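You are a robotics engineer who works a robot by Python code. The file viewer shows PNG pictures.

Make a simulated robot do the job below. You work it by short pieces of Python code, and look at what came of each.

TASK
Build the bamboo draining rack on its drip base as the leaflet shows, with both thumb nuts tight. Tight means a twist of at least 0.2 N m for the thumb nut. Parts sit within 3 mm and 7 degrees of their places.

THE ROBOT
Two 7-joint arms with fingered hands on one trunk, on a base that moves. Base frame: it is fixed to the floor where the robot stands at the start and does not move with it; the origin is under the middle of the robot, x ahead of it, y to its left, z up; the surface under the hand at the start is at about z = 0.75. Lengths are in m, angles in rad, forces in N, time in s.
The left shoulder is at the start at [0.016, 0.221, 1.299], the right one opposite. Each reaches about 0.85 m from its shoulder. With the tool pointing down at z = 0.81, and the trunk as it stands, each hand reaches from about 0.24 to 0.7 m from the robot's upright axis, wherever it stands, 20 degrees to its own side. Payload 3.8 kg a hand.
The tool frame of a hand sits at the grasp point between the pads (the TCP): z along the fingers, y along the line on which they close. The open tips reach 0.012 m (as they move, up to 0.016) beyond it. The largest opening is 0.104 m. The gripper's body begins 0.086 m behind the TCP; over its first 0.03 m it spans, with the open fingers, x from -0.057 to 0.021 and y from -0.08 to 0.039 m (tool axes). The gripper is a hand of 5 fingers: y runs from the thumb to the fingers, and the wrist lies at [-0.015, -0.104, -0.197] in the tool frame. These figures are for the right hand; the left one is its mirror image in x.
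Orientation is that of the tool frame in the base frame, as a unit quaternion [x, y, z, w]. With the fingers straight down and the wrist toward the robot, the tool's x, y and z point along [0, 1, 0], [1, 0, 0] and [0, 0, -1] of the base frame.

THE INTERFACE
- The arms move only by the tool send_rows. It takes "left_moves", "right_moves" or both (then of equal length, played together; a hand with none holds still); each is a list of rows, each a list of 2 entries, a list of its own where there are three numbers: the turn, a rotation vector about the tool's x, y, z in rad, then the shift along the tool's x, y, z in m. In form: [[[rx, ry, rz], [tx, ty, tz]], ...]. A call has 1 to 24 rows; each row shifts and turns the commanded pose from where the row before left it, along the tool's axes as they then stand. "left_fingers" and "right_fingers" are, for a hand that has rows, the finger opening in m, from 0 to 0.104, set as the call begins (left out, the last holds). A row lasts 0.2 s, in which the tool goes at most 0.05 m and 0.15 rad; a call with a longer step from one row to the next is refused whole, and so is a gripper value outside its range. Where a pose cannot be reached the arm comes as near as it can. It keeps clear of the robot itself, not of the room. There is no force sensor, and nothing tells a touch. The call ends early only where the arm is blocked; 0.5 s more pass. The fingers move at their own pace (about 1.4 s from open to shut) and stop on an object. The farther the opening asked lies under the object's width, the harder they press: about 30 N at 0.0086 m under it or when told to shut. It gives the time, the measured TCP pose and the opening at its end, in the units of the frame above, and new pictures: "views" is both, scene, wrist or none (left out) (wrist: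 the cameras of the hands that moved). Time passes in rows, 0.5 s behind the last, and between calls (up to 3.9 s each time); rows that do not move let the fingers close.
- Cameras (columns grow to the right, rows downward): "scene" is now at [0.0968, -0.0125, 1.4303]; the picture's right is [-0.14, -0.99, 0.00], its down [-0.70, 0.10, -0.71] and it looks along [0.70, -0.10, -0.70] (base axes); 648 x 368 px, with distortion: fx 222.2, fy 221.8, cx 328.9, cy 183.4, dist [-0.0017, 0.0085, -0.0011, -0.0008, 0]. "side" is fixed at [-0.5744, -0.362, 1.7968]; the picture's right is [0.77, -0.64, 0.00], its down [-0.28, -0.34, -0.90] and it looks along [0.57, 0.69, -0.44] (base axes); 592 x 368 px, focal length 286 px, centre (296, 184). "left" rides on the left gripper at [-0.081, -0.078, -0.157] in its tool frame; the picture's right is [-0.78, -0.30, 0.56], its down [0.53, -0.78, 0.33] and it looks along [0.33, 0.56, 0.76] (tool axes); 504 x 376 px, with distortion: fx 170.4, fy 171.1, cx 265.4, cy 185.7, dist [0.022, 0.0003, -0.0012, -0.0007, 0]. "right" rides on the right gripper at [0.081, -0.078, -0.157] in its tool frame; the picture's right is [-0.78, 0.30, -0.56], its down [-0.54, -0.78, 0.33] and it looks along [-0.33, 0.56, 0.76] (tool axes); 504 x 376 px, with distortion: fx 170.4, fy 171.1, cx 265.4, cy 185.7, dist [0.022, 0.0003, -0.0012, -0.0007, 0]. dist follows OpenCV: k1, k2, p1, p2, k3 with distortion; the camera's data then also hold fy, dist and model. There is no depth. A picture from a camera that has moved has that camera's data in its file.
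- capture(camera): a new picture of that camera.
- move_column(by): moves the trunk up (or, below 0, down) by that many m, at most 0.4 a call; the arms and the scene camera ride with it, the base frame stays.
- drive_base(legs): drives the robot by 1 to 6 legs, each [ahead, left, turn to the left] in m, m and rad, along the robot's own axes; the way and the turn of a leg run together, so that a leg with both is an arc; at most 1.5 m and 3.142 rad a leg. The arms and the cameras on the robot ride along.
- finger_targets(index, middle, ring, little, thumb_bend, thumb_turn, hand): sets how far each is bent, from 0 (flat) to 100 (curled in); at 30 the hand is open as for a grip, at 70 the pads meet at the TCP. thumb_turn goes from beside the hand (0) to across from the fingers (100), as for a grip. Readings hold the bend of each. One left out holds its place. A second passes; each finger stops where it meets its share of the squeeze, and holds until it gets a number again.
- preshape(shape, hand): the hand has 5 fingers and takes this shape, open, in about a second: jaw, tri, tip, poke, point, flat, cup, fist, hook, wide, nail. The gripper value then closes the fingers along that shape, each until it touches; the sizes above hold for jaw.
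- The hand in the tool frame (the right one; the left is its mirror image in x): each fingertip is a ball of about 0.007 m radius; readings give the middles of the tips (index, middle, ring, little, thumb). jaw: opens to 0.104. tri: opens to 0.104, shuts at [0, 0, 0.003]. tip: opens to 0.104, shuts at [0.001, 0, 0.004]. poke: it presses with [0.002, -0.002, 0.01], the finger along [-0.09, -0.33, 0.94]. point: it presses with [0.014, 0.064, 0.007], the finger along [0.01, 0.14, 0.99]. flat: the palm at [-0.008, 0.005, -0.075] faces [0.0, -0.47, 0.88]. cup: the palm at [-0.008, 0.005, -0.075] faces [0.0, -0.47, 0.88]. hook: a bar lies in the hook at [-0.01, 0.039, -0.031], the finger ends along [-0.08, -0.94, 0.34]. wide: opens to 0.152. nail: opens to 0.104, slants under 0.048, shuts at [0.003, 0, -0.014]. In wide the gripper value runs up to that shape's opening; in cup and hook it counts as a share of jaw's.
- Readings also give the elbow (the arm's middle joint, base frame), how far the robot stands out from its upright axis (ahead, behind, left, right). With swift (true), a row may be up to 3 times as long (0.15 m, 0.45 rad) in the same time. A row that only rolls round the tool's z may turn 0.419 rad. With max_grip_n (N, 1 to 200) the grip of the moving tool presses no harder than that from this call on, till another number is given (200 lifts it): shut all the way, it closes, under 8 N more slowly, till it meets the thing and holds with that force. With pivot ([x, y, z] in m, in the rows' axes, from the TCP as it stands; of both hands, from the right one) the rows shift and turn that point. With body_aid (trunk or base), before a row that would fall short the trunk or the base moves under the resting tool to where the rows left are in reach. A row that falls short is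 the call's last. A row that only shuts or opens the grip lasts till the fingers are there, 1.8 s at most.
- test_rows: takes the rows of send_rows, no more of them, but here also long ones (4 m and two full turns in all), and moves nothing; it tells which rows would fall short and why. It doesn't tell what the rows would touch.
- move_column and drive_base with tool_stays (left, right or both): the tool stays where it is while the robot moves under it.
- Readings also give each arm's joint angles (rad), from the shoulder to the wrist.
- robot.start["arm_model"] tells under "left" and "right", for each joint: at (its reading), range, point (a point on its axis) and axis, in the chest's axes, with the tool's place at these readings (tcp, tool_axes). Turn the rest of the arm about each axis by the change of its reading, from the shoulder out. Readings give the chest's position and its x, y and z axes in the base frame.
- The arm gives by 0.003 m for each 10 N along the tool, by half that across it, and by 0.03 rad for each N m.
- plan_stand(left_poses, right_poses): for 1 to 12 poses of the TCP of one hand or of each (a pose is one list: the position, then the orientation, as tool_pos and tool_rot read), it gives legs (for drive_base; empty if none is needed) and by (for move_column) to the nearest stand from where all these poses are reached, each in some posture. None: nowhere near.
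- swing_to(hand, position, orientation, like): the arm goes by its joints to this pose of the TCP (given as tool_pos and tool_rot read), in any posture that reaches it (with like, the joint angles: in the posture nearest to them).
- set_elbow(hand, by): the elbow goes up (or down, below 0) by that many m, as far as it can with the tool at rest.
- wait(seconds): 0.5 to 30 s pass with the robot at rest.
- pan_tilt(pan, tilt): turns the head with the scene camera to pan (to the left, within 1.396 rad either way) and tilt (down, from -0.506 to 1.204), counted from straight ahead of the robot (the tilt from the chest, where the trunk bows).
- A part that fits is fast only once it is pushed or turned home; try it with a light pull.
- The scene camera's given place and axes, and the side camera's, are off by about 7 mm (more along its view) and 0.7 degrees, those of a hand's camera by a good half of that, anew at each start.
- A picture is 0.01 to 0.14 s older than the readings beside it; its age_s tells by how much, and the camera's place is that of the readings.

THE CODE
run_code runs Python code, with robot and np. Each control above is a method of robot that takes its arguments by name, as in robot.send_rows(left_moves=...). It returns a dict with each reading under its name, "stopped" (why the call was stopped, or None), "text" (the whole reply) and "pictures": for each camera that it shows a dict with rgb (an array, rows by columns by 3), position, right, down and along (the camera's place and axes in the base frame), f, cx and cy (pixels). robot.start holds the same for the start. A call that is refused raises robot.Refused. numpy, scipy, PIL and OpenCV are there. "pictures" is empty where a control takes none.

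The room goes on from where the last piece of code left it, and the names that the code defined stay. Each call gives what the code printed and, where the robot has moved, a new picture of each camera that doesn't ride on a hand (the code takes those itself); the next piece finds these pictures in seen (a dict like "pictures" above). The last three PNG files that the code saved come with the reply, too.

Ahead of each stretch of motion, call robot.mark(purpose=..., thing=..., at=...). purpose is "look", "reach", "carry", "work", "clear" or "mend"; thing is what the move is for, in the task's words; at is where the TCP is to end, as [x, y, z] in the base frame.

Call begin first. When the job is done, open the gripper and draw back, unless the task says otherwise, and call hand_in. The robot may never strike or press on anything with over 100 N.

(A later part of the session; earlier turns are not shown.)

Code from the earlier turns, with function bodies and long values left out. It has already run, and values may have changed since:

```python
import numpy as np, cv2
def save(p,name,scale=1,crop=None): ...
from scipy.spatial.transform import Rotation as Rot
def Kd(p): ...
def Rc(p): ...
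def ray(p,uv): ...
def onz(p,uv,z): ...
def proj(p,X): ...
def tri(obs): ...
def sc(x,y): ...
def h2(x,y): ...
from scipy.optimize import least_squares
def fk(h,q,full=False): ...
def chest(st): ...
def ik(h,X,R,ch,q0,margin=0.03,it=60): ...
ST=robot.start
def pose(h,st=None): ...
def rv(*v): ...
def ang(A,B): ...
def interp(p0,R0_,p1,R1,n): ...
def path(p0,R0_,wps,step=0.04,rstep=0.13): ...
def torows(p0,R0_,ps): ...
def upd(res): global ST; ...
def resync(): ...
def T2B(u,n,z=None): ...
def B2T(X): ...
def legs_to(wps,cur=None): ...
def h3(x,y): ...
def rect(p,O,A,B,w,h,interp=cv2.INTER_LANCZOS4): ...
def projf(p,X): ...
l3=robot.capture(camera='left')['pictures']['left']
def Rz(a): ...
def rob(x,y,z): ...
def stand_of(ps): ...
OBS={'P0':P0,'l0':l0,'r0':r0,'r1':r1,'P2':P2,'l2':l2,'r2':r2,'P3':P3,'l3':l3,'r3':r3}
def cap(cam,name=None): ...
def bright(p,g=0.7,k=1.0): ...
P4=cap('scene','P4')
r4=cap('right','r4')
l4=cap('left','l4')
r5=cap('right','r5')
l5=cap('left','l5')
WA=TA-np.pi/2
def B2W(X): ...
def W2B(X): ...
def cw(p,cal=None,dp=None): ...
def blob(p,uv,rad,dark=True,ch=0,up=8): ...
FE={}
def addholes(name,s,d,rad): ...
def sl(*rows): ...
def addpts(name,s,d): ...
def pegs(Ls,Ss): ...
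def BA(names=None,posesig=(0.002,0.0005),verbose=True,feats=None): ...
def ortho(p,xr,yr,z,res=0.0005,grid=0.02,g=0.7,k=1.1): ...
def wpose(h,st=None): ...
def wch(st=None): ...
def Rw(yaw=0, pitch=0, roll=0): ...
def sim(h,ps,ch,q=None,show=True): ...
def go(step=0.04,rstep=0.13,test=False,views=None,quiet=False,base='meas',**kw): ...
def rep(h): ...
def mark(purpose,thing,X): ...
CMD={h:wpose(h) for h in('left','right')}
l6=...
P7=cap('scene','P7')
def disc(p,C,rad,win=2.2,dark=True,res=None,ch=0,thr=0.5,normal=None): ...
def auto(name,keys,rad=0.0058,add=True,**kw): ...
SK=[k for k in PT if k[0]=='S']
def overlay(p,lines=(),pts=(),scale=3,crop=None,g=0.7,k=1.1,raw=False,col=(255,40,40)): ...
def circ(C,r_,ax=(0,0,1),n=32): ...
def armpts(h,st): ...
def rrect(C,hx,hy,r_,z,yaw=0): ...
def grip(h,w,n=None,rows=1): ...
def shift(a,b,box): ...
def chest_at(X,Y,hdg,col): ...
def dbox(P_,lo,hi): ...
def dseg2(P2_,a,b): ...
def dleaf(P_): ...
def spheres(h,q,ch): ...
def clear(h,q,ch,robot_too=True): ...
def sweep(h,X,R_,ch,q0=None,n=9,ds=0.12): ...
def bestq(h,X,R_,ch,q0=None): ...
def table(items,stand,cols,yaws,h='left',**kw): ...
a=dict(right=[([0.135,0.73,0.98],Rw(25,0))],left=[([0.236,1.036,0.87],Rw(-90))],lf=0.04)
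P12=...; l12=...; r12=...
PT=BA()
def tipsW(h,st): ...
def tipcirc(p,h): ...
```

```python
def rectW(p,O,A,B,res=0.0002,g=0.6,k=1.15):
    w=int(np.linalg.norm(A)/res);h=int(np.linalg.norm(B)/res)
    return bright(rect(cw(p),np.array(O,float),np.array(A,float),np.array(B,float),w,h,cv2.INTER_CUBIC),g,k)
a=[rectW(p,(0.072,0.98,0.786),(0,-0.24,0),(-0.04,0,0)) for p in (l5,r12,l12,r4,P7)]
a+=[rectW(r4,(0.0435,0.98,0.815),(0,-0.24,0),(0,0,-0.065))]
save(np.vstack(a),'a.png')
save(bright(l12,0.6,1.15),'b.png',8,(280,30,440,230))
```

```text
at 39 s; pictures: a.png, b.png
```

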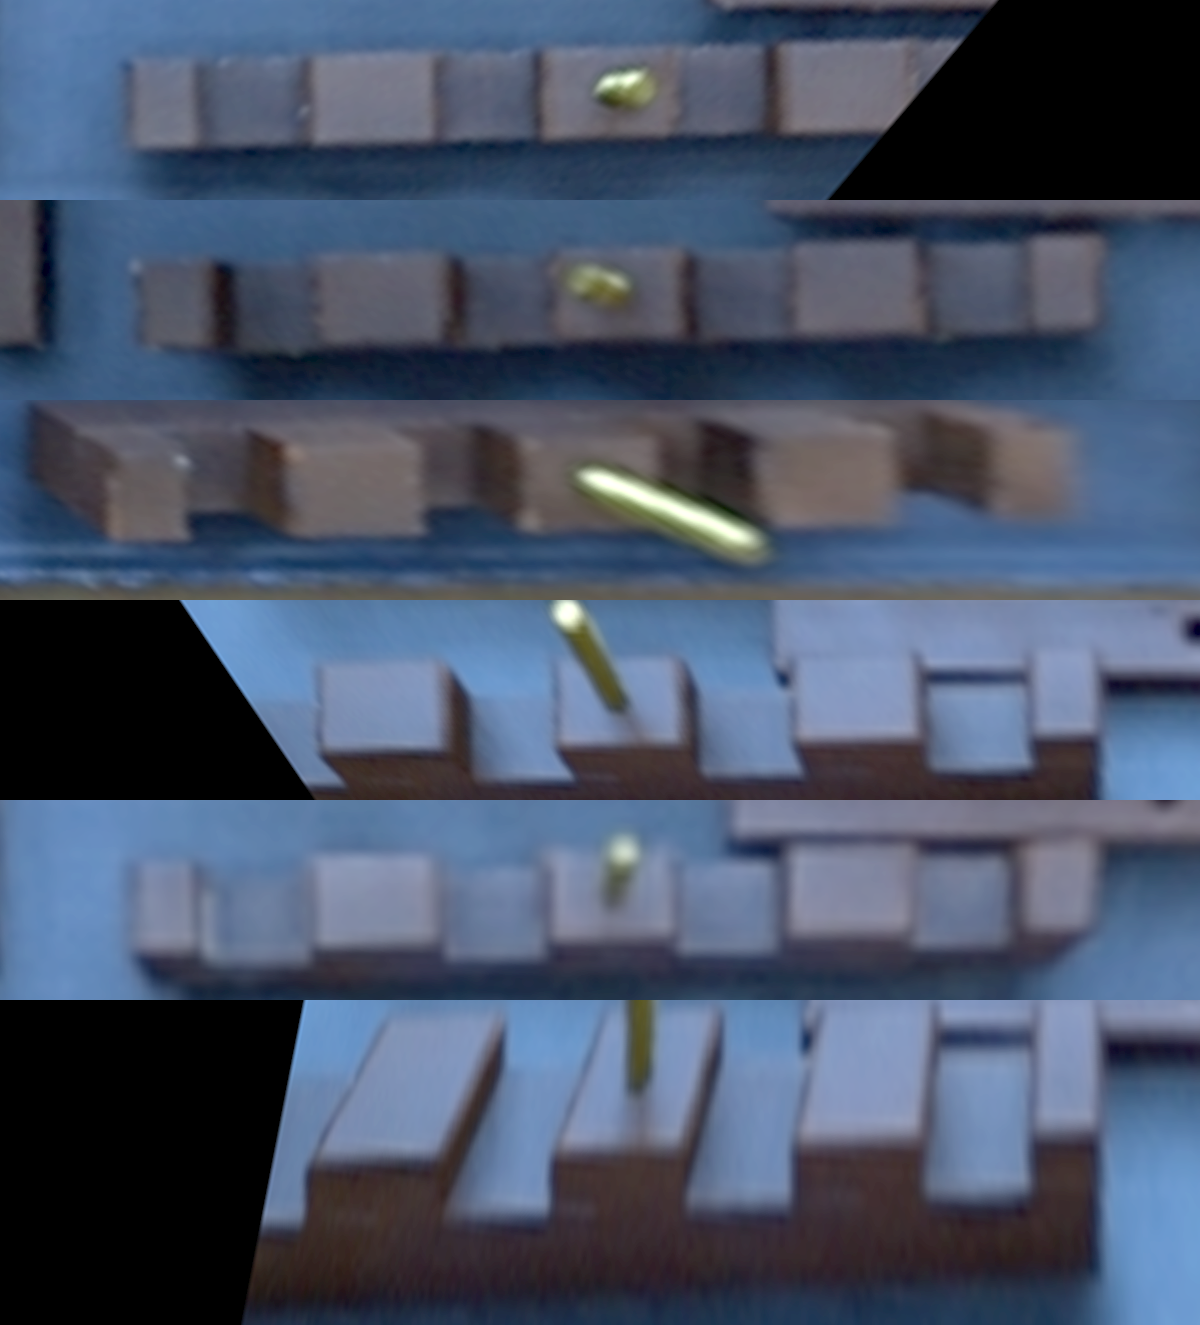

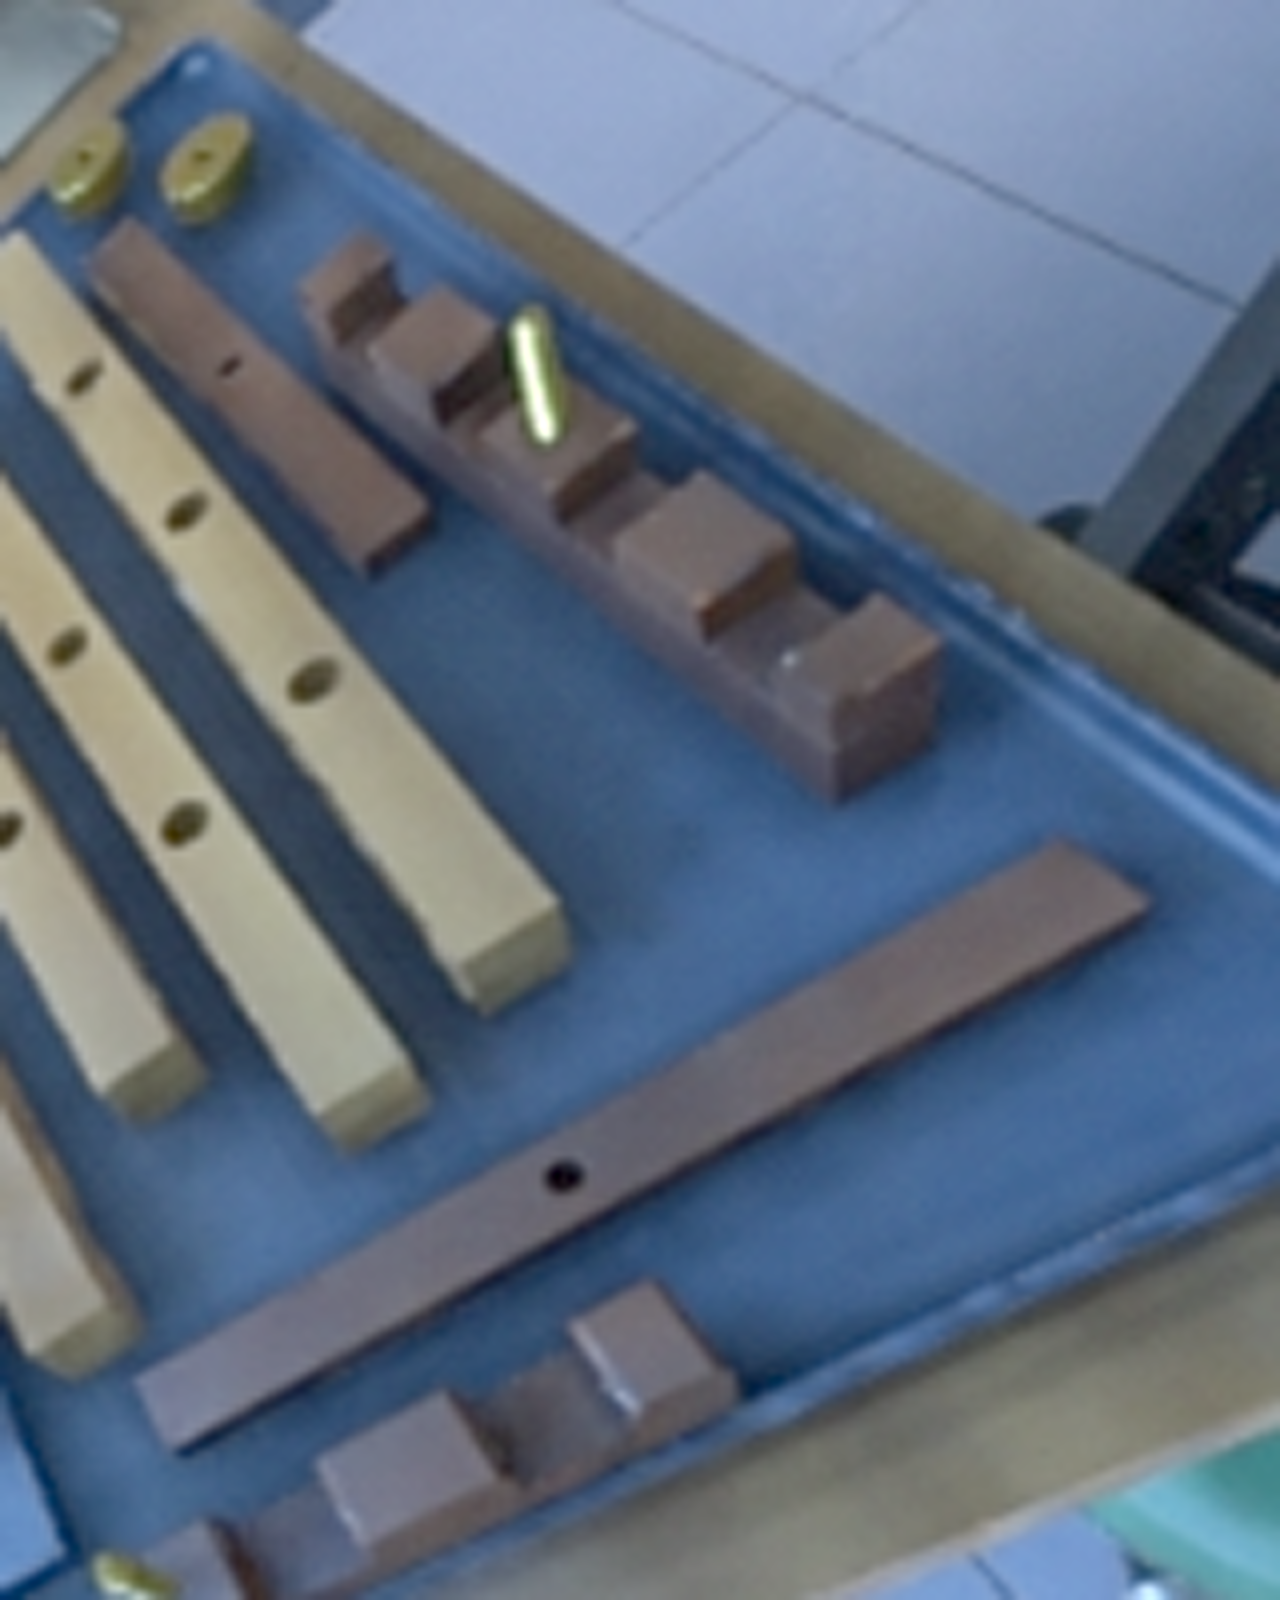

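```python
from scipy.ndimage import map_coordinates
def crp(s,o): return lambda x,y:(o[0]+(x+.5)/s-.5,o[1]+(y+.5)/s-.5)
X,R_=wpose('left',l12['st']); a_=crp(8,(90,0)); b_=crp(7,(205,160)); c_=crp(5,(190,100))
for nm,o in {'PIP':[(r12,a_(700,497)),(l12,b_(297,75)),(P12,c_(488,348))],'MCP':[(r12,a_(700,205)),(P12,c_(462,308))],'DIP':[(r12,a_(672,585)),(l12,b_(383,168)),(P12,c_(486,374))],'thIP':[(r12,a_(503,235)),(l12,b_(370,605)),(P12,c_(352,345))]}.items():
    Y,e=tri([(cw(p),uv) for p,uv in o]); print(nm,(R_.T@(Y-X)*1e3).round(1),e)
def prism(prof,w):
    """profile in x-z, extruded along y"""
    S_=[]
    for i in range(len(prof)):
        (x0,z0),(x1,z1)=prof[i],prof[(i+1)%len(prof)]
        S_+=[[[x0,s*w/2,z0],[x1,s*w/2,z1]] for s in(-1,1)]+[[[x0,-w/2,z0],[x0,w/2,z0]]]
    return np.array(S_)
def m_rail(d):
    L_,w,h,nw,nd,pt=d; prof=[(-L_/2,0),(-L_/2,h)]; bx=[((-L_/2,-w/2,0),(L_/2,w/2,h-nd))]; x0=-L_/2
    for c in (-1.5,-.5,.5,1.5):
        a,b=c*pt-nw/2,c*pt+nw/2; prof+=[(a,h),(a,h-nd),(b,h-nd),(b,h)]; bx.append(((x0,-w/2,0),(a,w/2,h))); x0=b
    prof+=[(L_/2,h),(L_/2,0)]; bx.append(((x0,-w/2,0),(L_/2,w/2,h)))
    return dict(segs=prism(prof,w),boxes=bx,cyl=[((0,0),0.003,h+0.002,h+0.024)])
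def m_slat(d):
    L_,w,h,nw,nd,sp=d; prof=[(-L_/2,0),(-L_/2,h),(L_/2,h),(L_/2,0)]
    for c in (sp/2,-sp/2): prof+=[(c+nw/2,0),(c+nw/2,nd),(c-nw/2,nd),(c-nw/2,0)]
    bx=[((-L_/2,-w/2,nd),(L_/2,w/2,h)),((-sp/2+nw/2,-w/2,0),(sp/2-nw/2,w/2,h)),((-L_/2,-w/2,0),(-sp/2-nw/2,w/2,h)),((sp/2+nw/2,-w/2,0),(L_/2,w/2,h))]
    cs=[circ((x,0,h),0.0058,n=8) for x in(-0.075,0,0.075)]
    return dict(segs=np.vstack([prism(prof,w)]+[np.stack([c[:-1],c[1:]],1) for c in cs]),boxes=bx,cyl=[])
def m_bar(d):
    L_,w,h=d; c=circ((0,0,h),0.0034,n=6)
    return dict(segs=np.vstack([prism([(-L_/2,0),(-L_/2,h),(L_/2,h),(L_/2,0)],w),np.stack([c[:-1],c[1:]],1)]),boxes=[((-L_/2,-w/2,0),(L_/2,w/2,h))],cyl=[])
def allsegs(M,camloc):
    S_=[M['segs']] if len(M['segs']) else []
    for (cx,cy),r_,z0,z1 in M['cyl']:
        v=camloc[:2]-[cx,cy]; D=max(np.linalg.norm(v),r_*1.01); a0=np.arctan2(v[1],v[0]); da=np.arccos(r_/D)
        S_.append(np.array([[[cx+r_*np.cos(a),cy+r_*np.sin(a),z] for z in(z0,z1)] for a in(a0+da,a0-da)]))
    return np.vstack(S_)
def hitbox(P_,C,boxes,eps=0.00025):
    d=C-P_; d=np.where(np.abs(d)<1e-9,1e-9,d); hit=np.zeros(len(P_),bool)
    for lo,hi in boxes:
        t0=(np.array(lo)+eps-P_)/d;t1=(np.array(hi)-eps-P_)/d
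        a=np.minimum(t0,t1).max(1);b=np.maximum(t0,t1).min(1); hit|=(b>np.maximum(a,0))&(a<1)
    return hit
def handballs(h,st):
    """spheres of the hand, W frame"""
    X,R_=wpose(h,st); s=1 if h=='left' else -1; T=np.array(st[h+'_fingertips']); B=[]
    for i in range(4):
        t=T[i]; mcp=np.array([t[0]-s*0.002,0.026,-0.070-(0.006 if i==3 else 0)]); d=t-mcp; L_=np.linalg.norm(d); n_=np.array([0,d[2],-d[1]])/np.hypot(d[1],d[2])
        bul=np.sqrt(max(0.0485**2-(L_/2)**2,1e-5))*0.85; pip=mcp+d*0.48+n_*bul; dip=mcp+d*0.8+n_*bul*0.6
        for a,b,r_ in((t,dip,0.0072),(dip,pip,0.008),(pip,mcp,0.009)): B+=[[*(a+(b-a)*k),r_] for k in np.linspace(0,1,6)[:-1]]
    t=T[4]; base=np.array([-s*0.002,-0.045,-0.09]); ip=t+(base-t)*0.28+[0,-0.01,0]
    for a,b,r0_,r1_ in((t,ip,0.0078,0.010),(ip,base,0.0125,0.02)): B+=[[*(a+(b-a)*k),r0_+(r1_-r0_)*k] for k in np.linspace(0,1,8)]
    B+=[[s*x,y,z,0.024] for x in(0.002,0.03) for y,z in((0.015,-0.08),(-0.015,-0.105),(-0.04,-0.125))]+[[s*0.015,-0.065,-0.15,0.04],[s*0.015,-0.104,-0.197,0.045]]
    B=np.array(B); B[:,:3]=X+B[:,:3]@R_.T; return B
def hitballs(P_,C,B,pad=0.001):
    d=C-P_;L_=np.linalg.norm(d,axis=1);u=d/L_[:,None]; v=B[None,:,:3]-P_[:,None]; t=np.clip((v*u[:,None]).sum(2),0,L_[:,None])
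    return (np.linalg.norm(v-t[...,None]*u[:,None],axis=2)<B[None,:,3]+pad).any(1)
SCENE={}   # name -> (model,X,R): occluders
def visible(p,c,PW,skip=None,hands=True):
    ok=np.ones(len(PW),bool); C=c['position']
    for k,(M,X,R_) in SCENE.items():
        if k==skip: continue
        ok&=~hitbox((PW-X)@R_,(C-X)@R_,M['boxes'])
    if hands and 'st' in p:
        for h in('left','right'): ok&=~hitballs(PW,C,handballs(h,p['st']))
    uv=projf(c,PW); H,W_=p['rgb'].shape[:2]
    ok&=(uv[:,0]>3)&(uv[:,0]<W_-4)&(uv[:,1]>3)&(uv[:,1]<H-4)&((PW-C)@c['along']>0.03)
    return ok
def findedges(p,uv,tn,R_=2.5,thr=5):
    im=p.get('f32')
    if im is None: im=p['f32']=(np.sqrt(p['rgb'].astype(np.float32)/255)*255)
    nn=np.c_[-tn[:,1],tn[:,0]]; s=np.arange(-R_-1,R_+1.01,0.25); prof=0
    for t in(-1,0,1):
        xy=(uv[:,None]+s[None,:,None]*nn[:,None]+t*0.8*tn[:,None]).astype(np.float32)
        prof=prof+cv2.remap(im,xy[...,0],xy[...,1],cv2.INTER_CUBIC,borderMode=cv2.BORDER_REPLICATE)/3
    g=np.linalg.norm(prof[:,4:]-prof[:,:-4],axis=2); s=s[2:-2]
    pk=(g[:,1:-1]>=g[:,:-2])&(g[:,1:-1]>=g[:,2:]); sc_=g[:,1:-1]*pk*np.exp(-0.5*(s[1:-1]/(0.7*R_))**2)
    i=sc_.argmax(1)+1; k=np.arange(len(uv)); a,b,c=g[k,i-1],g[k,i],g[k,i+1]
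    off=s[i]+0.25*0.5*(a-c)/np.minimum(a-2*b+c,-1e-6); ok=(sc_.max(1)>0)&(b>thr)
    return uv+off[:,None]*nn,nn,b,ok
def fit(mf,dims,X,R_,pics,free=(0,1,5),fd=(),sig=None,skip=None,Rs=(3,2,1.3,1.0),sp=0.002,verbose=True,attach=None,ret=False):
    """free: pose dofs (x,y,z,rx,ry,rz in W, or in the tool frame if attach); fd: free dims"""
    x=np.zeros(6+len(dims)); x[6:]=dims; idx=list(free)+[6+i for i in fd]; x_0=x.copy()
    sig=np.r_[[.004]*3+[.05]*3,[.003]*len(dims)] if sig is None else np.r_[sig,[.003]*len(dims)][:len(x)]
    cs=[cw(p) for p in pics]
    def ps(x,p):
        Xn,Rn=X+x[:3],rv(x[3:6])@R_
        if attach: Xt,Rt=toolof(p,attach); return Xt+Rt@Xn,Rt@Rn
        return Xn,Rn
    for Rr_ in Rs:
        M=mf(x[6:]); D=[]
        for p,c in zip(pics,cs):
            Xn,Rn=ps(x,p); cl=(c['position']-Xn)@Rn; S_=allsegs(M,cl); ln=np.linalg.norm(S_[:,1]-S_[:,0],axis=1)
            ii=np.concatenate([[i]*max(1,int(l_/sp)) for i,l_ in enumerate(ln)]).astype(int); tt=np.concatenate([(np.arange(max(1,int(l_/sp)))+.5)/max(1,int(l_/sp)) for l_ in ln])
            PL=S_[ii,0]+(S_[ii,1]-S_[ii,0])*tt[:,None]; PW=PL@Rn.T+Xn
            ok=~hitbox(PL,cl,M['boxes'])&visible(p,c,PW,skip)
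            if 'zmin' in M: ok&=PW[:,2]>M['zmin']
            uv=projf(c,PW); tn=projf(c,PW+((S_[ii,1]-S_[ii,0])/ln[ii,None]*1e-4)@Rn.T)-uv; tn/=np.linalg.norm(tn,axis=1,keepdims=True)+1e-12
            # drop samples with a parallel neighbour edge within 2 px
            j=np.nonzero(ok)[0]
            if len(j)<3: D.append(None); continue
            dd=uv[j][:,None]-uv[j][None]; nn=np.c_[-tn[j,1],tn[j,0]]; dn=np.abs((dd*nn[:,None]).sum(2)); dt=np.abs((dd*tn[j][:,None]).sum(2))
            amb=((dn<1.8)&(dn>0.35)&(dt<1.5)&(np.abs(tn[j]@tn[j].T)>0.95)&(ii[j][:,None]!=ii[j][None])).any(1)
            e,nn,b,g=findedges(p,uv[j],tn[j],Rr_); w=np.clip(b/20,0.3,1)*np.where(amb,0.3,1)
            D.append((ii[j][g],tt[j][g],e[g],nn[g],w[g]))
        def f(v,raw=False):
            y=x.copy();y[idx]=v; M=mf(y[6:]); o=[]
            for p,c,d in zip(pics,cs,D):
                if d is None: o.append(np.zeros(0)); continue
                Xn,Rn=ps(y,p); S_=allsegs(M,(c['position']-Xn)@Rn); PL=S_[d[0],0]+(S_[d[0],1]-S_[d[0],0])*d[1][:,None]
                r_=((projf(c,PL@Rn.T+Xn)-d[2])*d[3]).sum(1); o.append(r_ if raw else r_*d[4]/0.5)
            return o if raw else np.concatenate(o+[(v-x_0[idx])/sig[idx]])
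        s=least_squares(f,x[idx],loss='cauchy',f_scale=1.0,x_scale=1e-3,max_nfev=15); x[idx]=s.x
    E=f(s.x,True); sd=np.sqrt(np.diag(np.linalg.inv(s.jac.T@s.jac)))
    if verbose: print('fit d',(x[:6]*1e3).round(1),'dims',(x[6:]*1e3).round(1),'sd',(sd*1e3).round(1),'n/med',[(len(e),round(float(np.median(np.abs(e))),2)) for e in E if len(e)])
    return X+x[:3],rv(x[3:6])@R_,x[6:]
def toolof(p,h):
    """tool pose of hand h in picture p; for the hand's own camera taken from the camera's pose"""
    if p['cam']==h:
        c=cw(p,np.zeros(6)); Rt=Rc(c)@CAMN[h][1].T; return c['position']-Rt@CAMN[h][0],Rt
    return wpose(h,p['st'])
def wire(p,M,X,R_,col=(255,40,40),skip=None,occl=True):
    c=cw(p); cl=(c['position']-X)@R_; S_=allsegs(M,cl); out=[]
    for a,b in S_:
        n=max(2,int(np.linalg.norm(b-a)/0.002)+1); PL=np.linspace(a,b,n); PW=PL@R_.T+X
        ok=~hitbox(PL,cl,M['boxes'])
        if occl: ok&=visible(p,c,PW,skip)
        for run in np.split(np.arange(n),np.nonzero(np.diff(ok))[0]+1):
            if ok[run[0]] and len(run)>1: out.append((PW[run],col))
    return out
CAMN={}
for h in('left','right'):
    A_=[];B_=[]
    for n,p in OBS.items():
        if p['cam']==h and 'st' in p:
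            X,Rt=pose(h,p['st']); A_.append(Rt.T@(p['position']-X)); B_.append(Rot.from_matrix(Rt.T@Rc(p)))
    CAMN[h]=(np.mean(A_,0),Rot.concatenate(B_).mean().as_matrix()); print(h,len(A_),CAMN[h][0],np.std(A_,0),(Rot.concatenate(B_)*Rot.from_matrix(CAMN[h][1]).inv()).as_rotvec().std(0))
DR=np.array([0.194,0.018,0.028,0.022,0.012,0.048])
XB,RB,DR=fit(m_rail,DR,np.array([0.054,0.8565,0.755]),Rz(np.pi/2+0.027),[l5,r12,l12,r4,P7,l4],free=(0,1,2,5),fd=range(6)); print(XB)
XA,RA,_=fit(m_rail,DR,np.array([0.2344,1.0369,XB[2]]),Rz(0),[l5,r12,l12,l6,P7,r4]); print(XA)
DS=np.array([0.32,0.021,0.022,0.019,0.003,0.26]); SL={}
for i in (4,3,2,1):
    a,b,c=[PT[f'S{i}{k}'] for k in 'abc']; yaw=np.arctan2(*(a-c)[1::-1])
    X,R_,d=fit(m_slat,DS,np.r_[b[:2],XB[2]],Rz(yaw),[l5,r12,l12,r4,P7,r5] if i!=1 else [l5,r12,l12,P7,r5],fd=range(6) if i==4 else ()); SL[i]=(X,R_); DS=d; SCENE[f'S{i}']=(m_slat(DS),X,R_)
DB=np.array([0.18,0.018,0.006])
XbA,RbA,DB=fit(m_bar,DB,np.r_[PT['barA'][:2],XB[2]],Rz(0),[l5,r12,l12,P7,l6],fd=range(3))
XbB,RbB,_=fit(m_bar,DB,np.r_[PT['barB'][:2],XB[2]],Rz(np.pi/2),[r12,l12,P7,r4,l4])
L_=sum([wire(l12,*m) for m in [(m_rail(DR),XB,RB),(m_rail(DR),XA,RA),(m_bar(DB),XbA,RbA),(m_bar(DB),XbB,RbB)]+list(SCENE.values())],[])
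c=cw(l12); L_+=[(circ(b[:3],b[3],(b[:3]-c['position'])/np.linalg.norm(b[:3]-c['position']),12),(0,255,0)) for b in handballs('left',l12['st'])[:-2]]
save(overlay(l12,L_,[],5,(170,40,440,290),0.6),'a.png')
```

```text
PIP [-10.1  40.7 -33.5] [array([-0.1, -0.6]), array([-2.7,  0.8]), array([0.2, 1.2])]
MCP [-16.4  35.6 -84.2] [array([-0.4,  0.1]), array([ 0. , -0.2])]
DIP [-8.  35.9 -7.5] [array([ 0.2, -0.9]), array([-0.6,  0.6]), array([0.4, 0.7])]
thIP [  2.  -35.2 -23.3] [array([ 1.4, -3.2]), array([3.7, 2.1]), array([1.5, 0.8])]
left 4 [-0.0813 -0.0767 -0.1573] [0.0003 0.0012 0.0005] [0.0015 0.0008 0.001 ]
right 8 [ 0.0815 -0.0783 -0.1581] [0.0008 0.0006 0.0008] [0.0015 0.0014 0.001 ]
fit d [-0.3  1.1 -1.6  0.   0.  -2.5] dims [195.   18.3  29.2  21.7  12.   48. ] sd [0.  0.  0.2 0.5 0.2 0.1 0.2 0.1 0.2 0.1] n/med [(354, 0.21), (546, 0.42), (525, 0.27), (455, 0.18), (524, 0.32), (542, 0.23)]
[0.0537 0.8576 0.7534]
fit d [ 0.2  0.   0.   0.   0.  -4. ] dims [195.   18.3  29.2  21.7  12.   48. ] sd [0.  0.  0.7] n/med [(526, 0.18), (516, 0.22), (366, 0.31), (438, 0.42), (519, 0.22), (308, 0.26)]
[0.2346 1.0369 0.7534]
fit d [ 0.1 -0.1  0.   0.   0.  -5.5] dims [319.7  20.7  23.9  19.2   5.7 260.5] sd [0.  0.1 0.3 0.2 0.1 0.1 0.6 0.3 0.6] n/med [(364, 0.09), (573, 0.09), (595, 0.25), (566, 0.1), (566, 0.19), (117, 0.41)]
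fit d [ 0.1 -0.1  0.   0.   0.   0.1] dims [319.7  20.7  23.9  19.2   5.7 260.5] sd [0.  0.1 0.2] n/med [(454, 0.12), (572, 0.16), (428, 0.11), (526, 0.15), (577, 0.13), (457, 0.17)]
fit d [-0.   0.1  0.   0.   0.  -1.2] dims [319.7  20.7  23.9  19.2   5.7 260.5] sd [0.  0.1 0.3] n/med [(468, 0.07), (481, 0.2), (595, 0.25), (429, 0.16), (566, 0.16), (517, 0.14)]
fit d [ 0.1  0.   0.   0.   0.  -0.2] dims [319.7  20.7  23.9  19.2   5.7 260.5] sd [0.  0.1 0.3] n/med [(576, 0.09), (561, 0.13), (588, 0.09), (578, 0.16), (464, 0.13)]
fit d [-0.1 -0.2  0.   0.   0.  -6.4] dims [184.3  18.2   7.8] sd [0.1 0.  0.7 0.2 0.1 0.1] n/med [(319, 0.36), (318, 0.17), (306, 0.14), (318, 0.35), (150, 0.37)]
fit d [ 0.1 -0.2  0.   0.   0.  -3. ] dims [184.3  18.2   7.8] sd [0.  0.1 0.9] n/med [(308, 0.2), (318, 0.53), (316, 0.28), (249, 0.18), (300, 0.22)]
at 39 s; pictures: a.png
```

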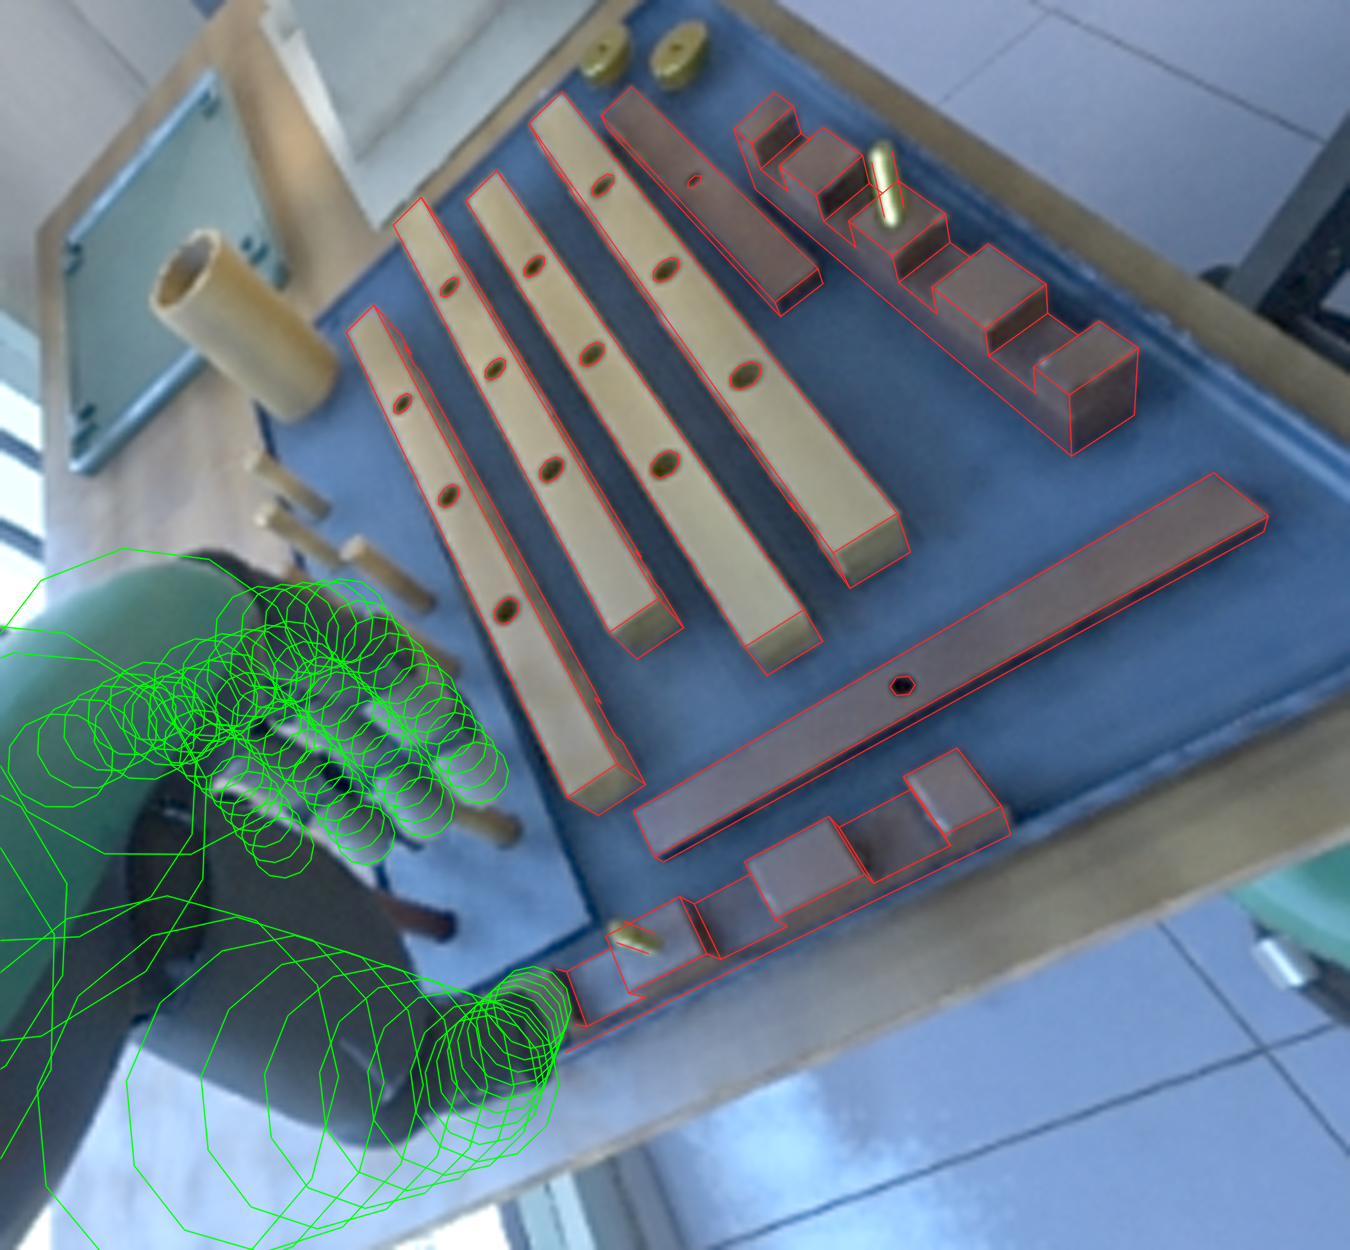

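```python
SCENE['railB']=(m_rail(DR),XB,RB); SCENE['barA']=(m_bar(DB),XbA,RbA); SCENE['barB']=(m_bar(DB),XbB,RbB)
T=np.array([0.2326,1.0369,0.780])
mark('reach','cross rail',T)
go(left=[(T+[0,0,0.02],Rw(-90.2),0.035),(T,Rw(-90.2),0.01)],lf=0.036)
l13=cap('left','l13')
grip('left',0.0,12); rep('left')
l14=cap('left','l14'); r14=cap('right','r14')
Xg,Rg,_=fit(m_rail,DR,XA,RA,[l14,r14],free=range(6))
save(np.hstack([overlay(p,wire(p,m_rail(DR),XA,RA),[],4,(200,110,400,290),0.6) for p in(l13,l14)]),'a.png')
```

```text
left at [0.234  1.0351 0.7807] err mm [ 1.4 -1.8  0.7] rot mrad [-2. -1.  3.] grip 0.037 elbow [-0.068  1.204  1.053] q [ 0.42  0.38 -0.46  1.16  1.16 -1.3  -1.47]
left grip 0.012 bend [65.0, 65.0, 70.0, 70.0, 64.0, 100.0] tips [[-6.0, 12.4, 3.6], [11.0, 12.5, 4.9], [27.7, 6.4, -0.3], [43.0, 9.2, -11.5], [0.0, -14.5, 3.2]]
left at [0.2336 1.0353 0.781 ] err mm [ 1.  -1.6  1. ] rot mrad [-3. -2.  3.] grip 0.012 elbow [-0.066  1.207  1.056] q [ 0.42  0.38 -0.46  1.17  1.16 -1.3  -1.48]
fit d [ 0.9 -0.6 -0.4  9.8  1.9  1.3] dims [195.   18.3  29.2  21.7  12.   48. ] sd [0.1 0.2 0.2 5.1 3.1 1.9] n/med [(270, 0.38), (283, 0.27)]
at 42 s; pictures: scene, side, a.png
```

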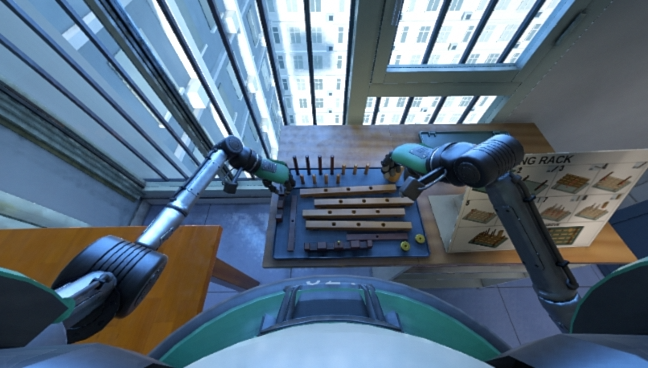

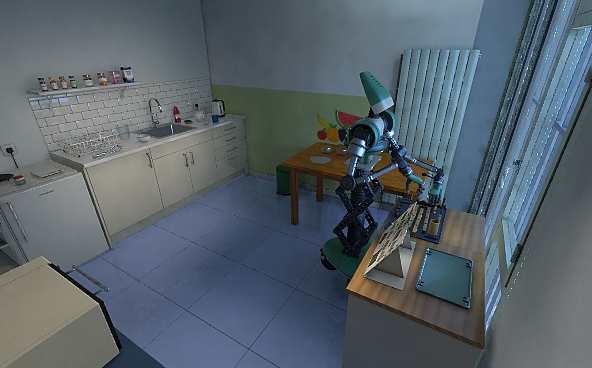

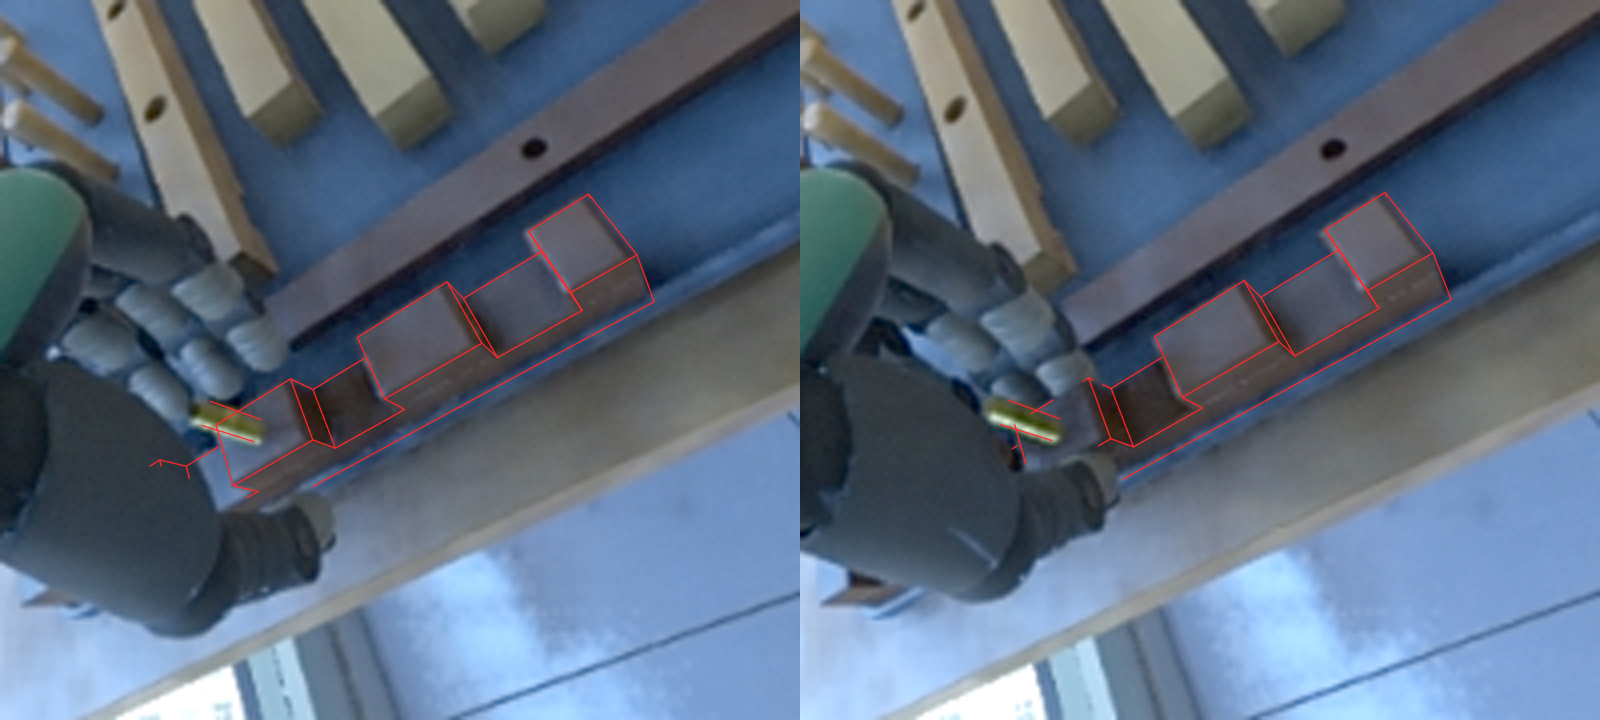

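```python
print('shelf',onz(cw(P4),[h2(727,516)],0),onz(cw(l4),[h2(858,421)],0),onz(cw(l3),[h2(700,476)],0))
print('base outline',onz(cw(l12),[((x+.5)/2.5-.5,(y+.5)/2.5-.5) for x,y in((1045,548),(1090,590),(1190,610),(1259,590))],0.27)[:,:2]-[-0.2183,0.8836])
print('nubs',onz(cw(l12),[((x+.5)/2.5-.5,(y+.5)/2.5-.5) for x,y in((1058,585),(1180,645),(1120,625))],0.17)[:,:2]-[-0.2183,0.8836])
for HX in ([0.31,0.83,0.97],[0.34,0.80,0.97],[0.36,0.86,0.96]):
    o=sim('left',path(*wpose('left'),[([0.234,1.035,0.91],Rw(-90)),(HX,Rw(-90))]),wch(),show=False); q=o[-1][0]; out=[]
    for t in np.linspace(0,1,10):
        ch=chest_at(-0.218+0.058*t,0.884-0.01*t,-90*t,0); q,e=ik('left',HX,Rw(-90),ch,q); c=clear('left',q,ch); out.append((round(e,3),round(c[0],3),c[1]))
    print(HX,q.round(2),max(o_[0] for o_ in out),min(o_[1:] for o_ in out))
# right arm riding along
q=ST['right_joint angles']; print(min(clear('right',q,chest_at(-0.218+0.03*t,0.884-0.01*t,-90*t,0),False) for t in np.linspace(0,1,31)))
B=handballs('right',ST); c0=np.array([-0.2183,0.8836,0])
print(min((dleaf((B[:,:3]-c0)@Rz(-t*np.pi/2).T+c0+[0.03*t,-0.01*t,0])-B[:,3]).min() for t in np.linspace(0,1,61)))
```

```text
shelf [[0.0245 0.6245 0.    ]] [[0.0173 0.6227 0.    ]] [[0.0249 0.6269 0.    ]]
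base outline [[0.2305 0.1443]
 [0.2249 0.2054]
 [0.1658 0.2552]
 [0.1086 0.2571]]
nubs [[0.2308 0.1831]
 [0.1731 0.2888]
 [0.2069 0.2505]]
[0.31, 0.83, 0.97] [-1.1  -0.13  1.28  2.31  1.54 -1.24 -0.98] 0.0 (np.float64(0.08), 'elbow-self')
[0.34, 0.8, 0.97] [-1.03  0.02  1.27  2.24  1.49 -1.25 -0.89] 0.0 (np.float64(0.105), 'elbow-self')
[0.36, 0.86, 0.96] [-1.05 -0.04  1.35  2.1   1.59 -1.31 -1.1 ] 0.0 (np.float64(0.097), 'elbow-self')
(np.float64(0.09060292325113803), 'palm-leaflet')
0.05959376414684502
at 42 s; pictures: none, as the robot has not moved
```

```python
mark('carry','cross rail',[0.33,0.80,0.97])
go(left=[([0.234,1.035,0.80],Rw(-90),0.012),([0.238,1.025,0.905],Rw(-90)),([0.33,0.80,0.97],Rw(-90))])
l15=cap('left','l15'); r15=cap('right','r15'); P15=cap('scene','P15')
Xt,Rt=toolof(l14,'left'); G=(Rt.T@(Xg-Xt),Rt.T@Rg); print(G[0])
Xi,Ri,_=fit(m_rail,DR,*G,[l15],free=range(6),attach='left'); print(Xi,Rot.from_matrix(Ri@G[1].T).as_rotvec())
Xi,Ri,_=fit(m_rail,DR,Xi,Ri,[l15,P15],free=range(6),attach='left'); print(Xi,Rot.from_matrix(Ri@G[1].T).as_rotvec())
def held(p,G,h='left'):
    Xt,Rt=toolof(p,h); return Xt+Rt@G[0],Rt@G[1]
save(np.hstack([overlay(l15,wire(l15,m_rail(DR),*held(l15,(Xi,Ri))),[],4,(200,110,400,290),0.6),overlay(P15,wire(P15,m_rail(DR),*held(P15,(Xi,Ri))),[],4,(280,50,480,230),0.6)]),'a.png')
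print(ST['left_fingertips'])
```

```text
left at [0.3295 0.8008 0.9656] err mm [-0.5  0.8 -4.4] rot mrad [ 7. -3. -2.] grip 0.0111 elbow [0.056 1.064 1.16 ] q [ 1.02 -0.08 -0.73  0.78  1.11 -1.32 -1.06]
[0.0014 0.0007 0.0271]
fit d [ -1.1  -1.    0.6  22.3 -33.1 -22.8] dims [195.   18.3  29.2  21.7  12.   48. ] sd [0.2 0.2 0.4 4.3 7.6 4.2] n/med [(280, 0.26)]
[ 0.0003 -0.0003  0.0277] [ 0.0223 -0.0331 -0.0228]
fit d [ 0.2 -0.5 -0.6  3.6 10.6 -6.1] dims [195.   18.3  29.2  21.7  12.   48. ] sd [0.1 0.2 0.3 4.7 4.1 2.7] n/med [(282, 0.3), (333, 0.34)]
[ 0.0005 -0.0009  0.0271] [ 0.0257 -0.0226 -0.0291]
[[-0.006, 0.0124, 0.0036], [0.011, 0.0125, 0.0049], [0.0277, 0.0064, -0.0003], [0.043, 0.0092, -0.0115], [-0.0012, -0.0141, 0.003]]
at 45 s; pictures: scene, side, a.png
```

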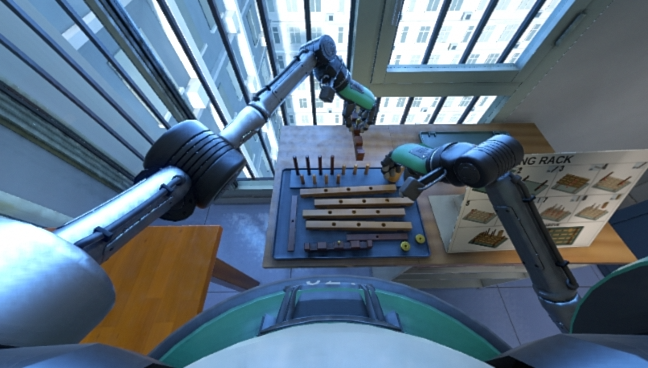

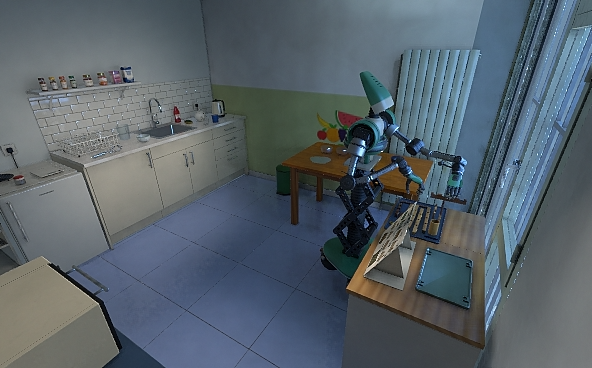

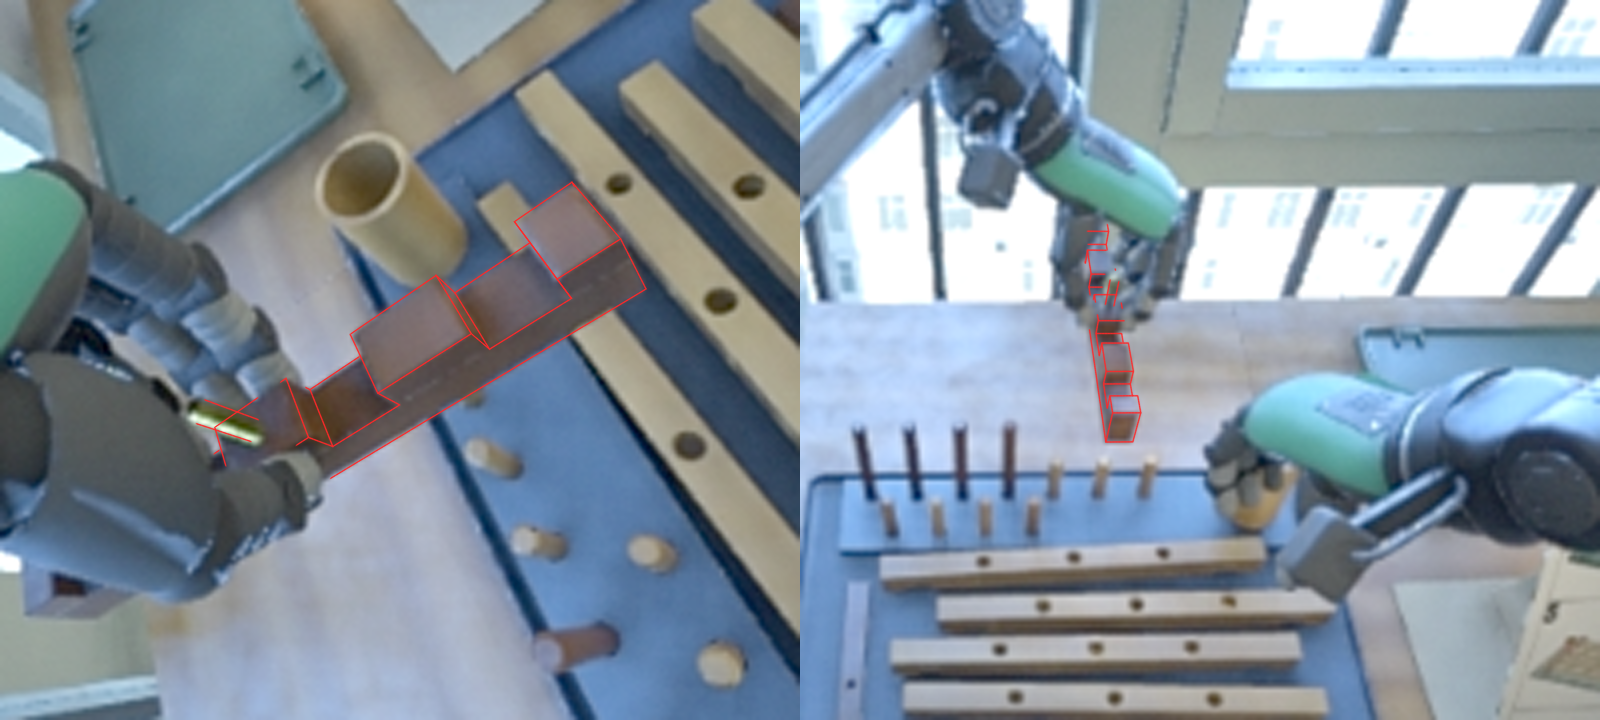

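```python
def standW():
    x,y,a=ST['robot x, y, heading']; return np.r_[B2W([x,y,0])[:2],np.degrees(a-WA)]
def legW(X,Y,hd): return (*W2B([X,Y,0])[:2],WA+np.radians(hd))
L=legs_to([legW(-0.198,0.893,-87)]); print(L)
mark('carry','cross rail',[0.33,0.80,0.97])
res=upd(robot.drive_base(legs=L,tool_stays='left')); print({k:v for k,v in res.items() if k not in robot.start}); print(standW()); rep('left'); rep('right')
l16=cap('left','l16'); save(bright(l16),'l.png',2)
```

```text
[[0.009109032654296717, 0.022759922890357526, -1.5126389011430632]]
STOPPED stopped in leg 1: the robot was blocked (the scanner: something stands in the base's way); the commanded pose is now the measured one
{'stopped in leg 1': "the robot was blocked (the scanner: something stands in the base's way); the commanded pose is now the measured one"}
[ -0.2094   0.8948 -26.9174]
left at [0.3309 0.8075 0.9661] err mm [ 0.9  7.5 -3.9] rot mrad [ 6. -5. 12.] grip 0.0119 elbow [0.111 1.134 1.102] q [ 0.6   0.55 -0.45  1.51  1.13 -1.35 -0.72]
right at [0.0306 0.5932 0.9795] err mm [-104.4 -136.8   -0.5] rot mrad [  -4.   -4. -468.] grip 0.0409 elbow [-0.373  0.573  1.037] q [-0.16  0.5  -0.16  2.43  0.45 -1.43  0.1 ]
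at 52 s; pictures: scene, side, l.png
```

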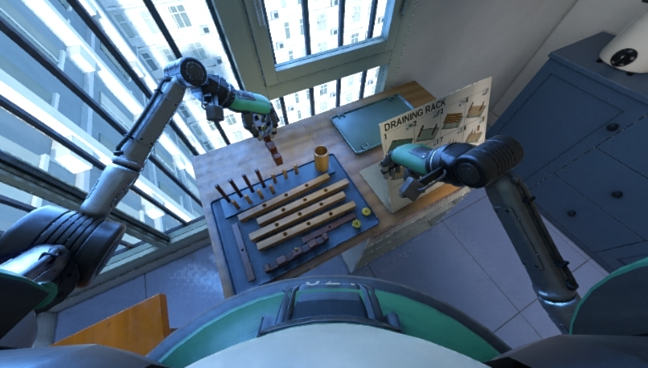

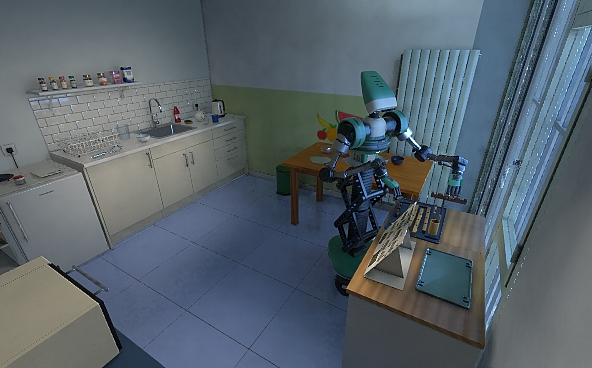

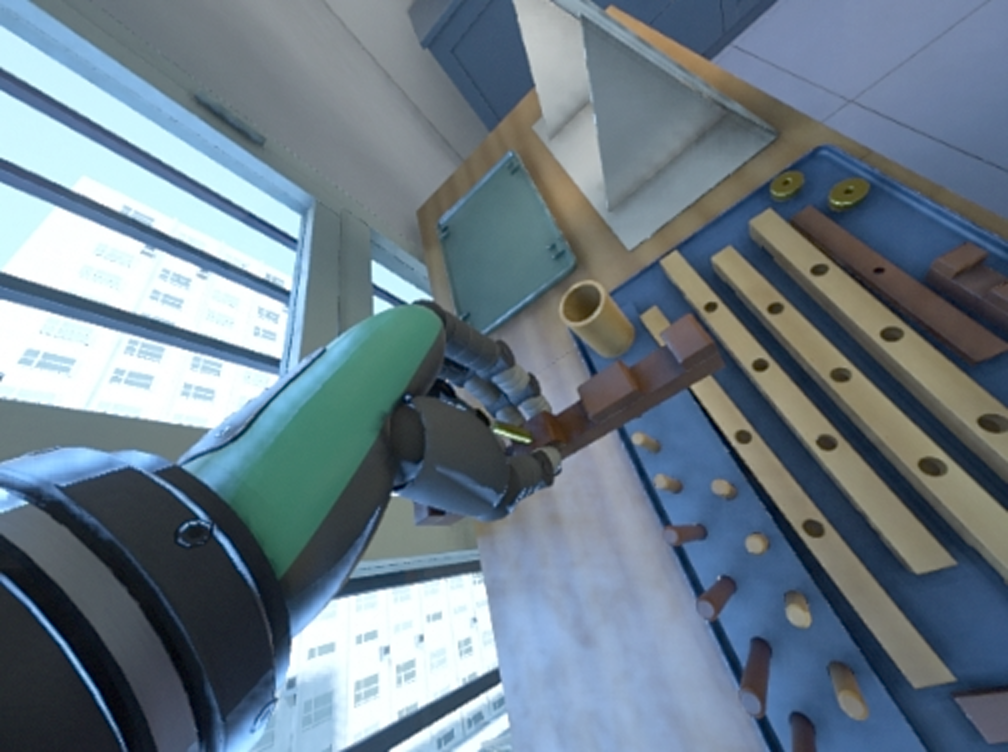

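```python
CMD={h:wpose(h) for h in('left','right')}
print(res['text'])
r16=cap('right','r16'); P16=cap('scene','P16'); Sd=cap('side')
save(bright(r16,0.55),'r.png',2.5); save(bright(Sd,0.55),'s.png',6,(290,150,440,330)); save(bright(P16,0.55),'a.png',5,(190,180,440,320))
```

```text
time: 51.9
left_tool_pos: [1.1256, 0.2201, 0.9661]
left_tool_rot: [0.82, -0.573, 0.004, -0.001]
left_grip_width: 0.0119
left_shape: jaw
left_bend: [66.0, 65.0, 70.0, 70.0, 64.0, 100.0]
left_fingertips: [[-0.0065, 0.0119, 0.0042], [0.0111, 0.0122, 0.0059], [0.0277, 0.0064, -0.0003], [0.043, 0.0092, -0.0115], [-0.0003, -0.0163, 0.0034]]
left_joint angles: [0.602, 0.546, -0.45, 1.513, 1.127, -1.347, -0.719]
left_elbow: [1.3604, 0.5361, 1.102]
right_tool_pos: [0.8237, 0.4322, 0.9795]
right_tool_rot: [0.988, 0.153, -0.002, 0.002]
right_grip_width: 0.0409
right_shape: jaw
right_bend: [55.0, 55.0, 54.0, 54.0, 55.0, 100.0]
right_fingertips: [[0.0071, 0.0271, 0.0025], [-0.0105, 0.0267, 0.0023], [-0.0284, 0.027, 0.0005], [-0.0411, 0.0296, -0.0124], [-0.0002, -0.0269, 0.0027]]
right_joint angles: [-0.157, 0.503, -0.164, 2.428, 0.454, -1.433, 0.096]
right_elbow: [0.6702, 0.8062, 1.0369]
trunk travel left (down, up): [-0.37, 0.086]
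robot x, y, heading: [1.0285, 0.7587, -1.702]
stands out: [0.589, 0.366, 0.438, 0.427]
chest position: [1.03, 0.7843, 1.3001]
chest axes: [[-0.1306, -0.9912, -0.0212], [0.9914, -0.1306, 0.0], [-0.0027, -0.0211, 0.9998]]
head pan, tilt: [-0.002, 0.998]
stopped in leg 1: the robot was blocked (the scanner: something stands in the base's way); the commanded pose is now the measured one
at 52 s; pictures: r.png, s.png, a.png
```

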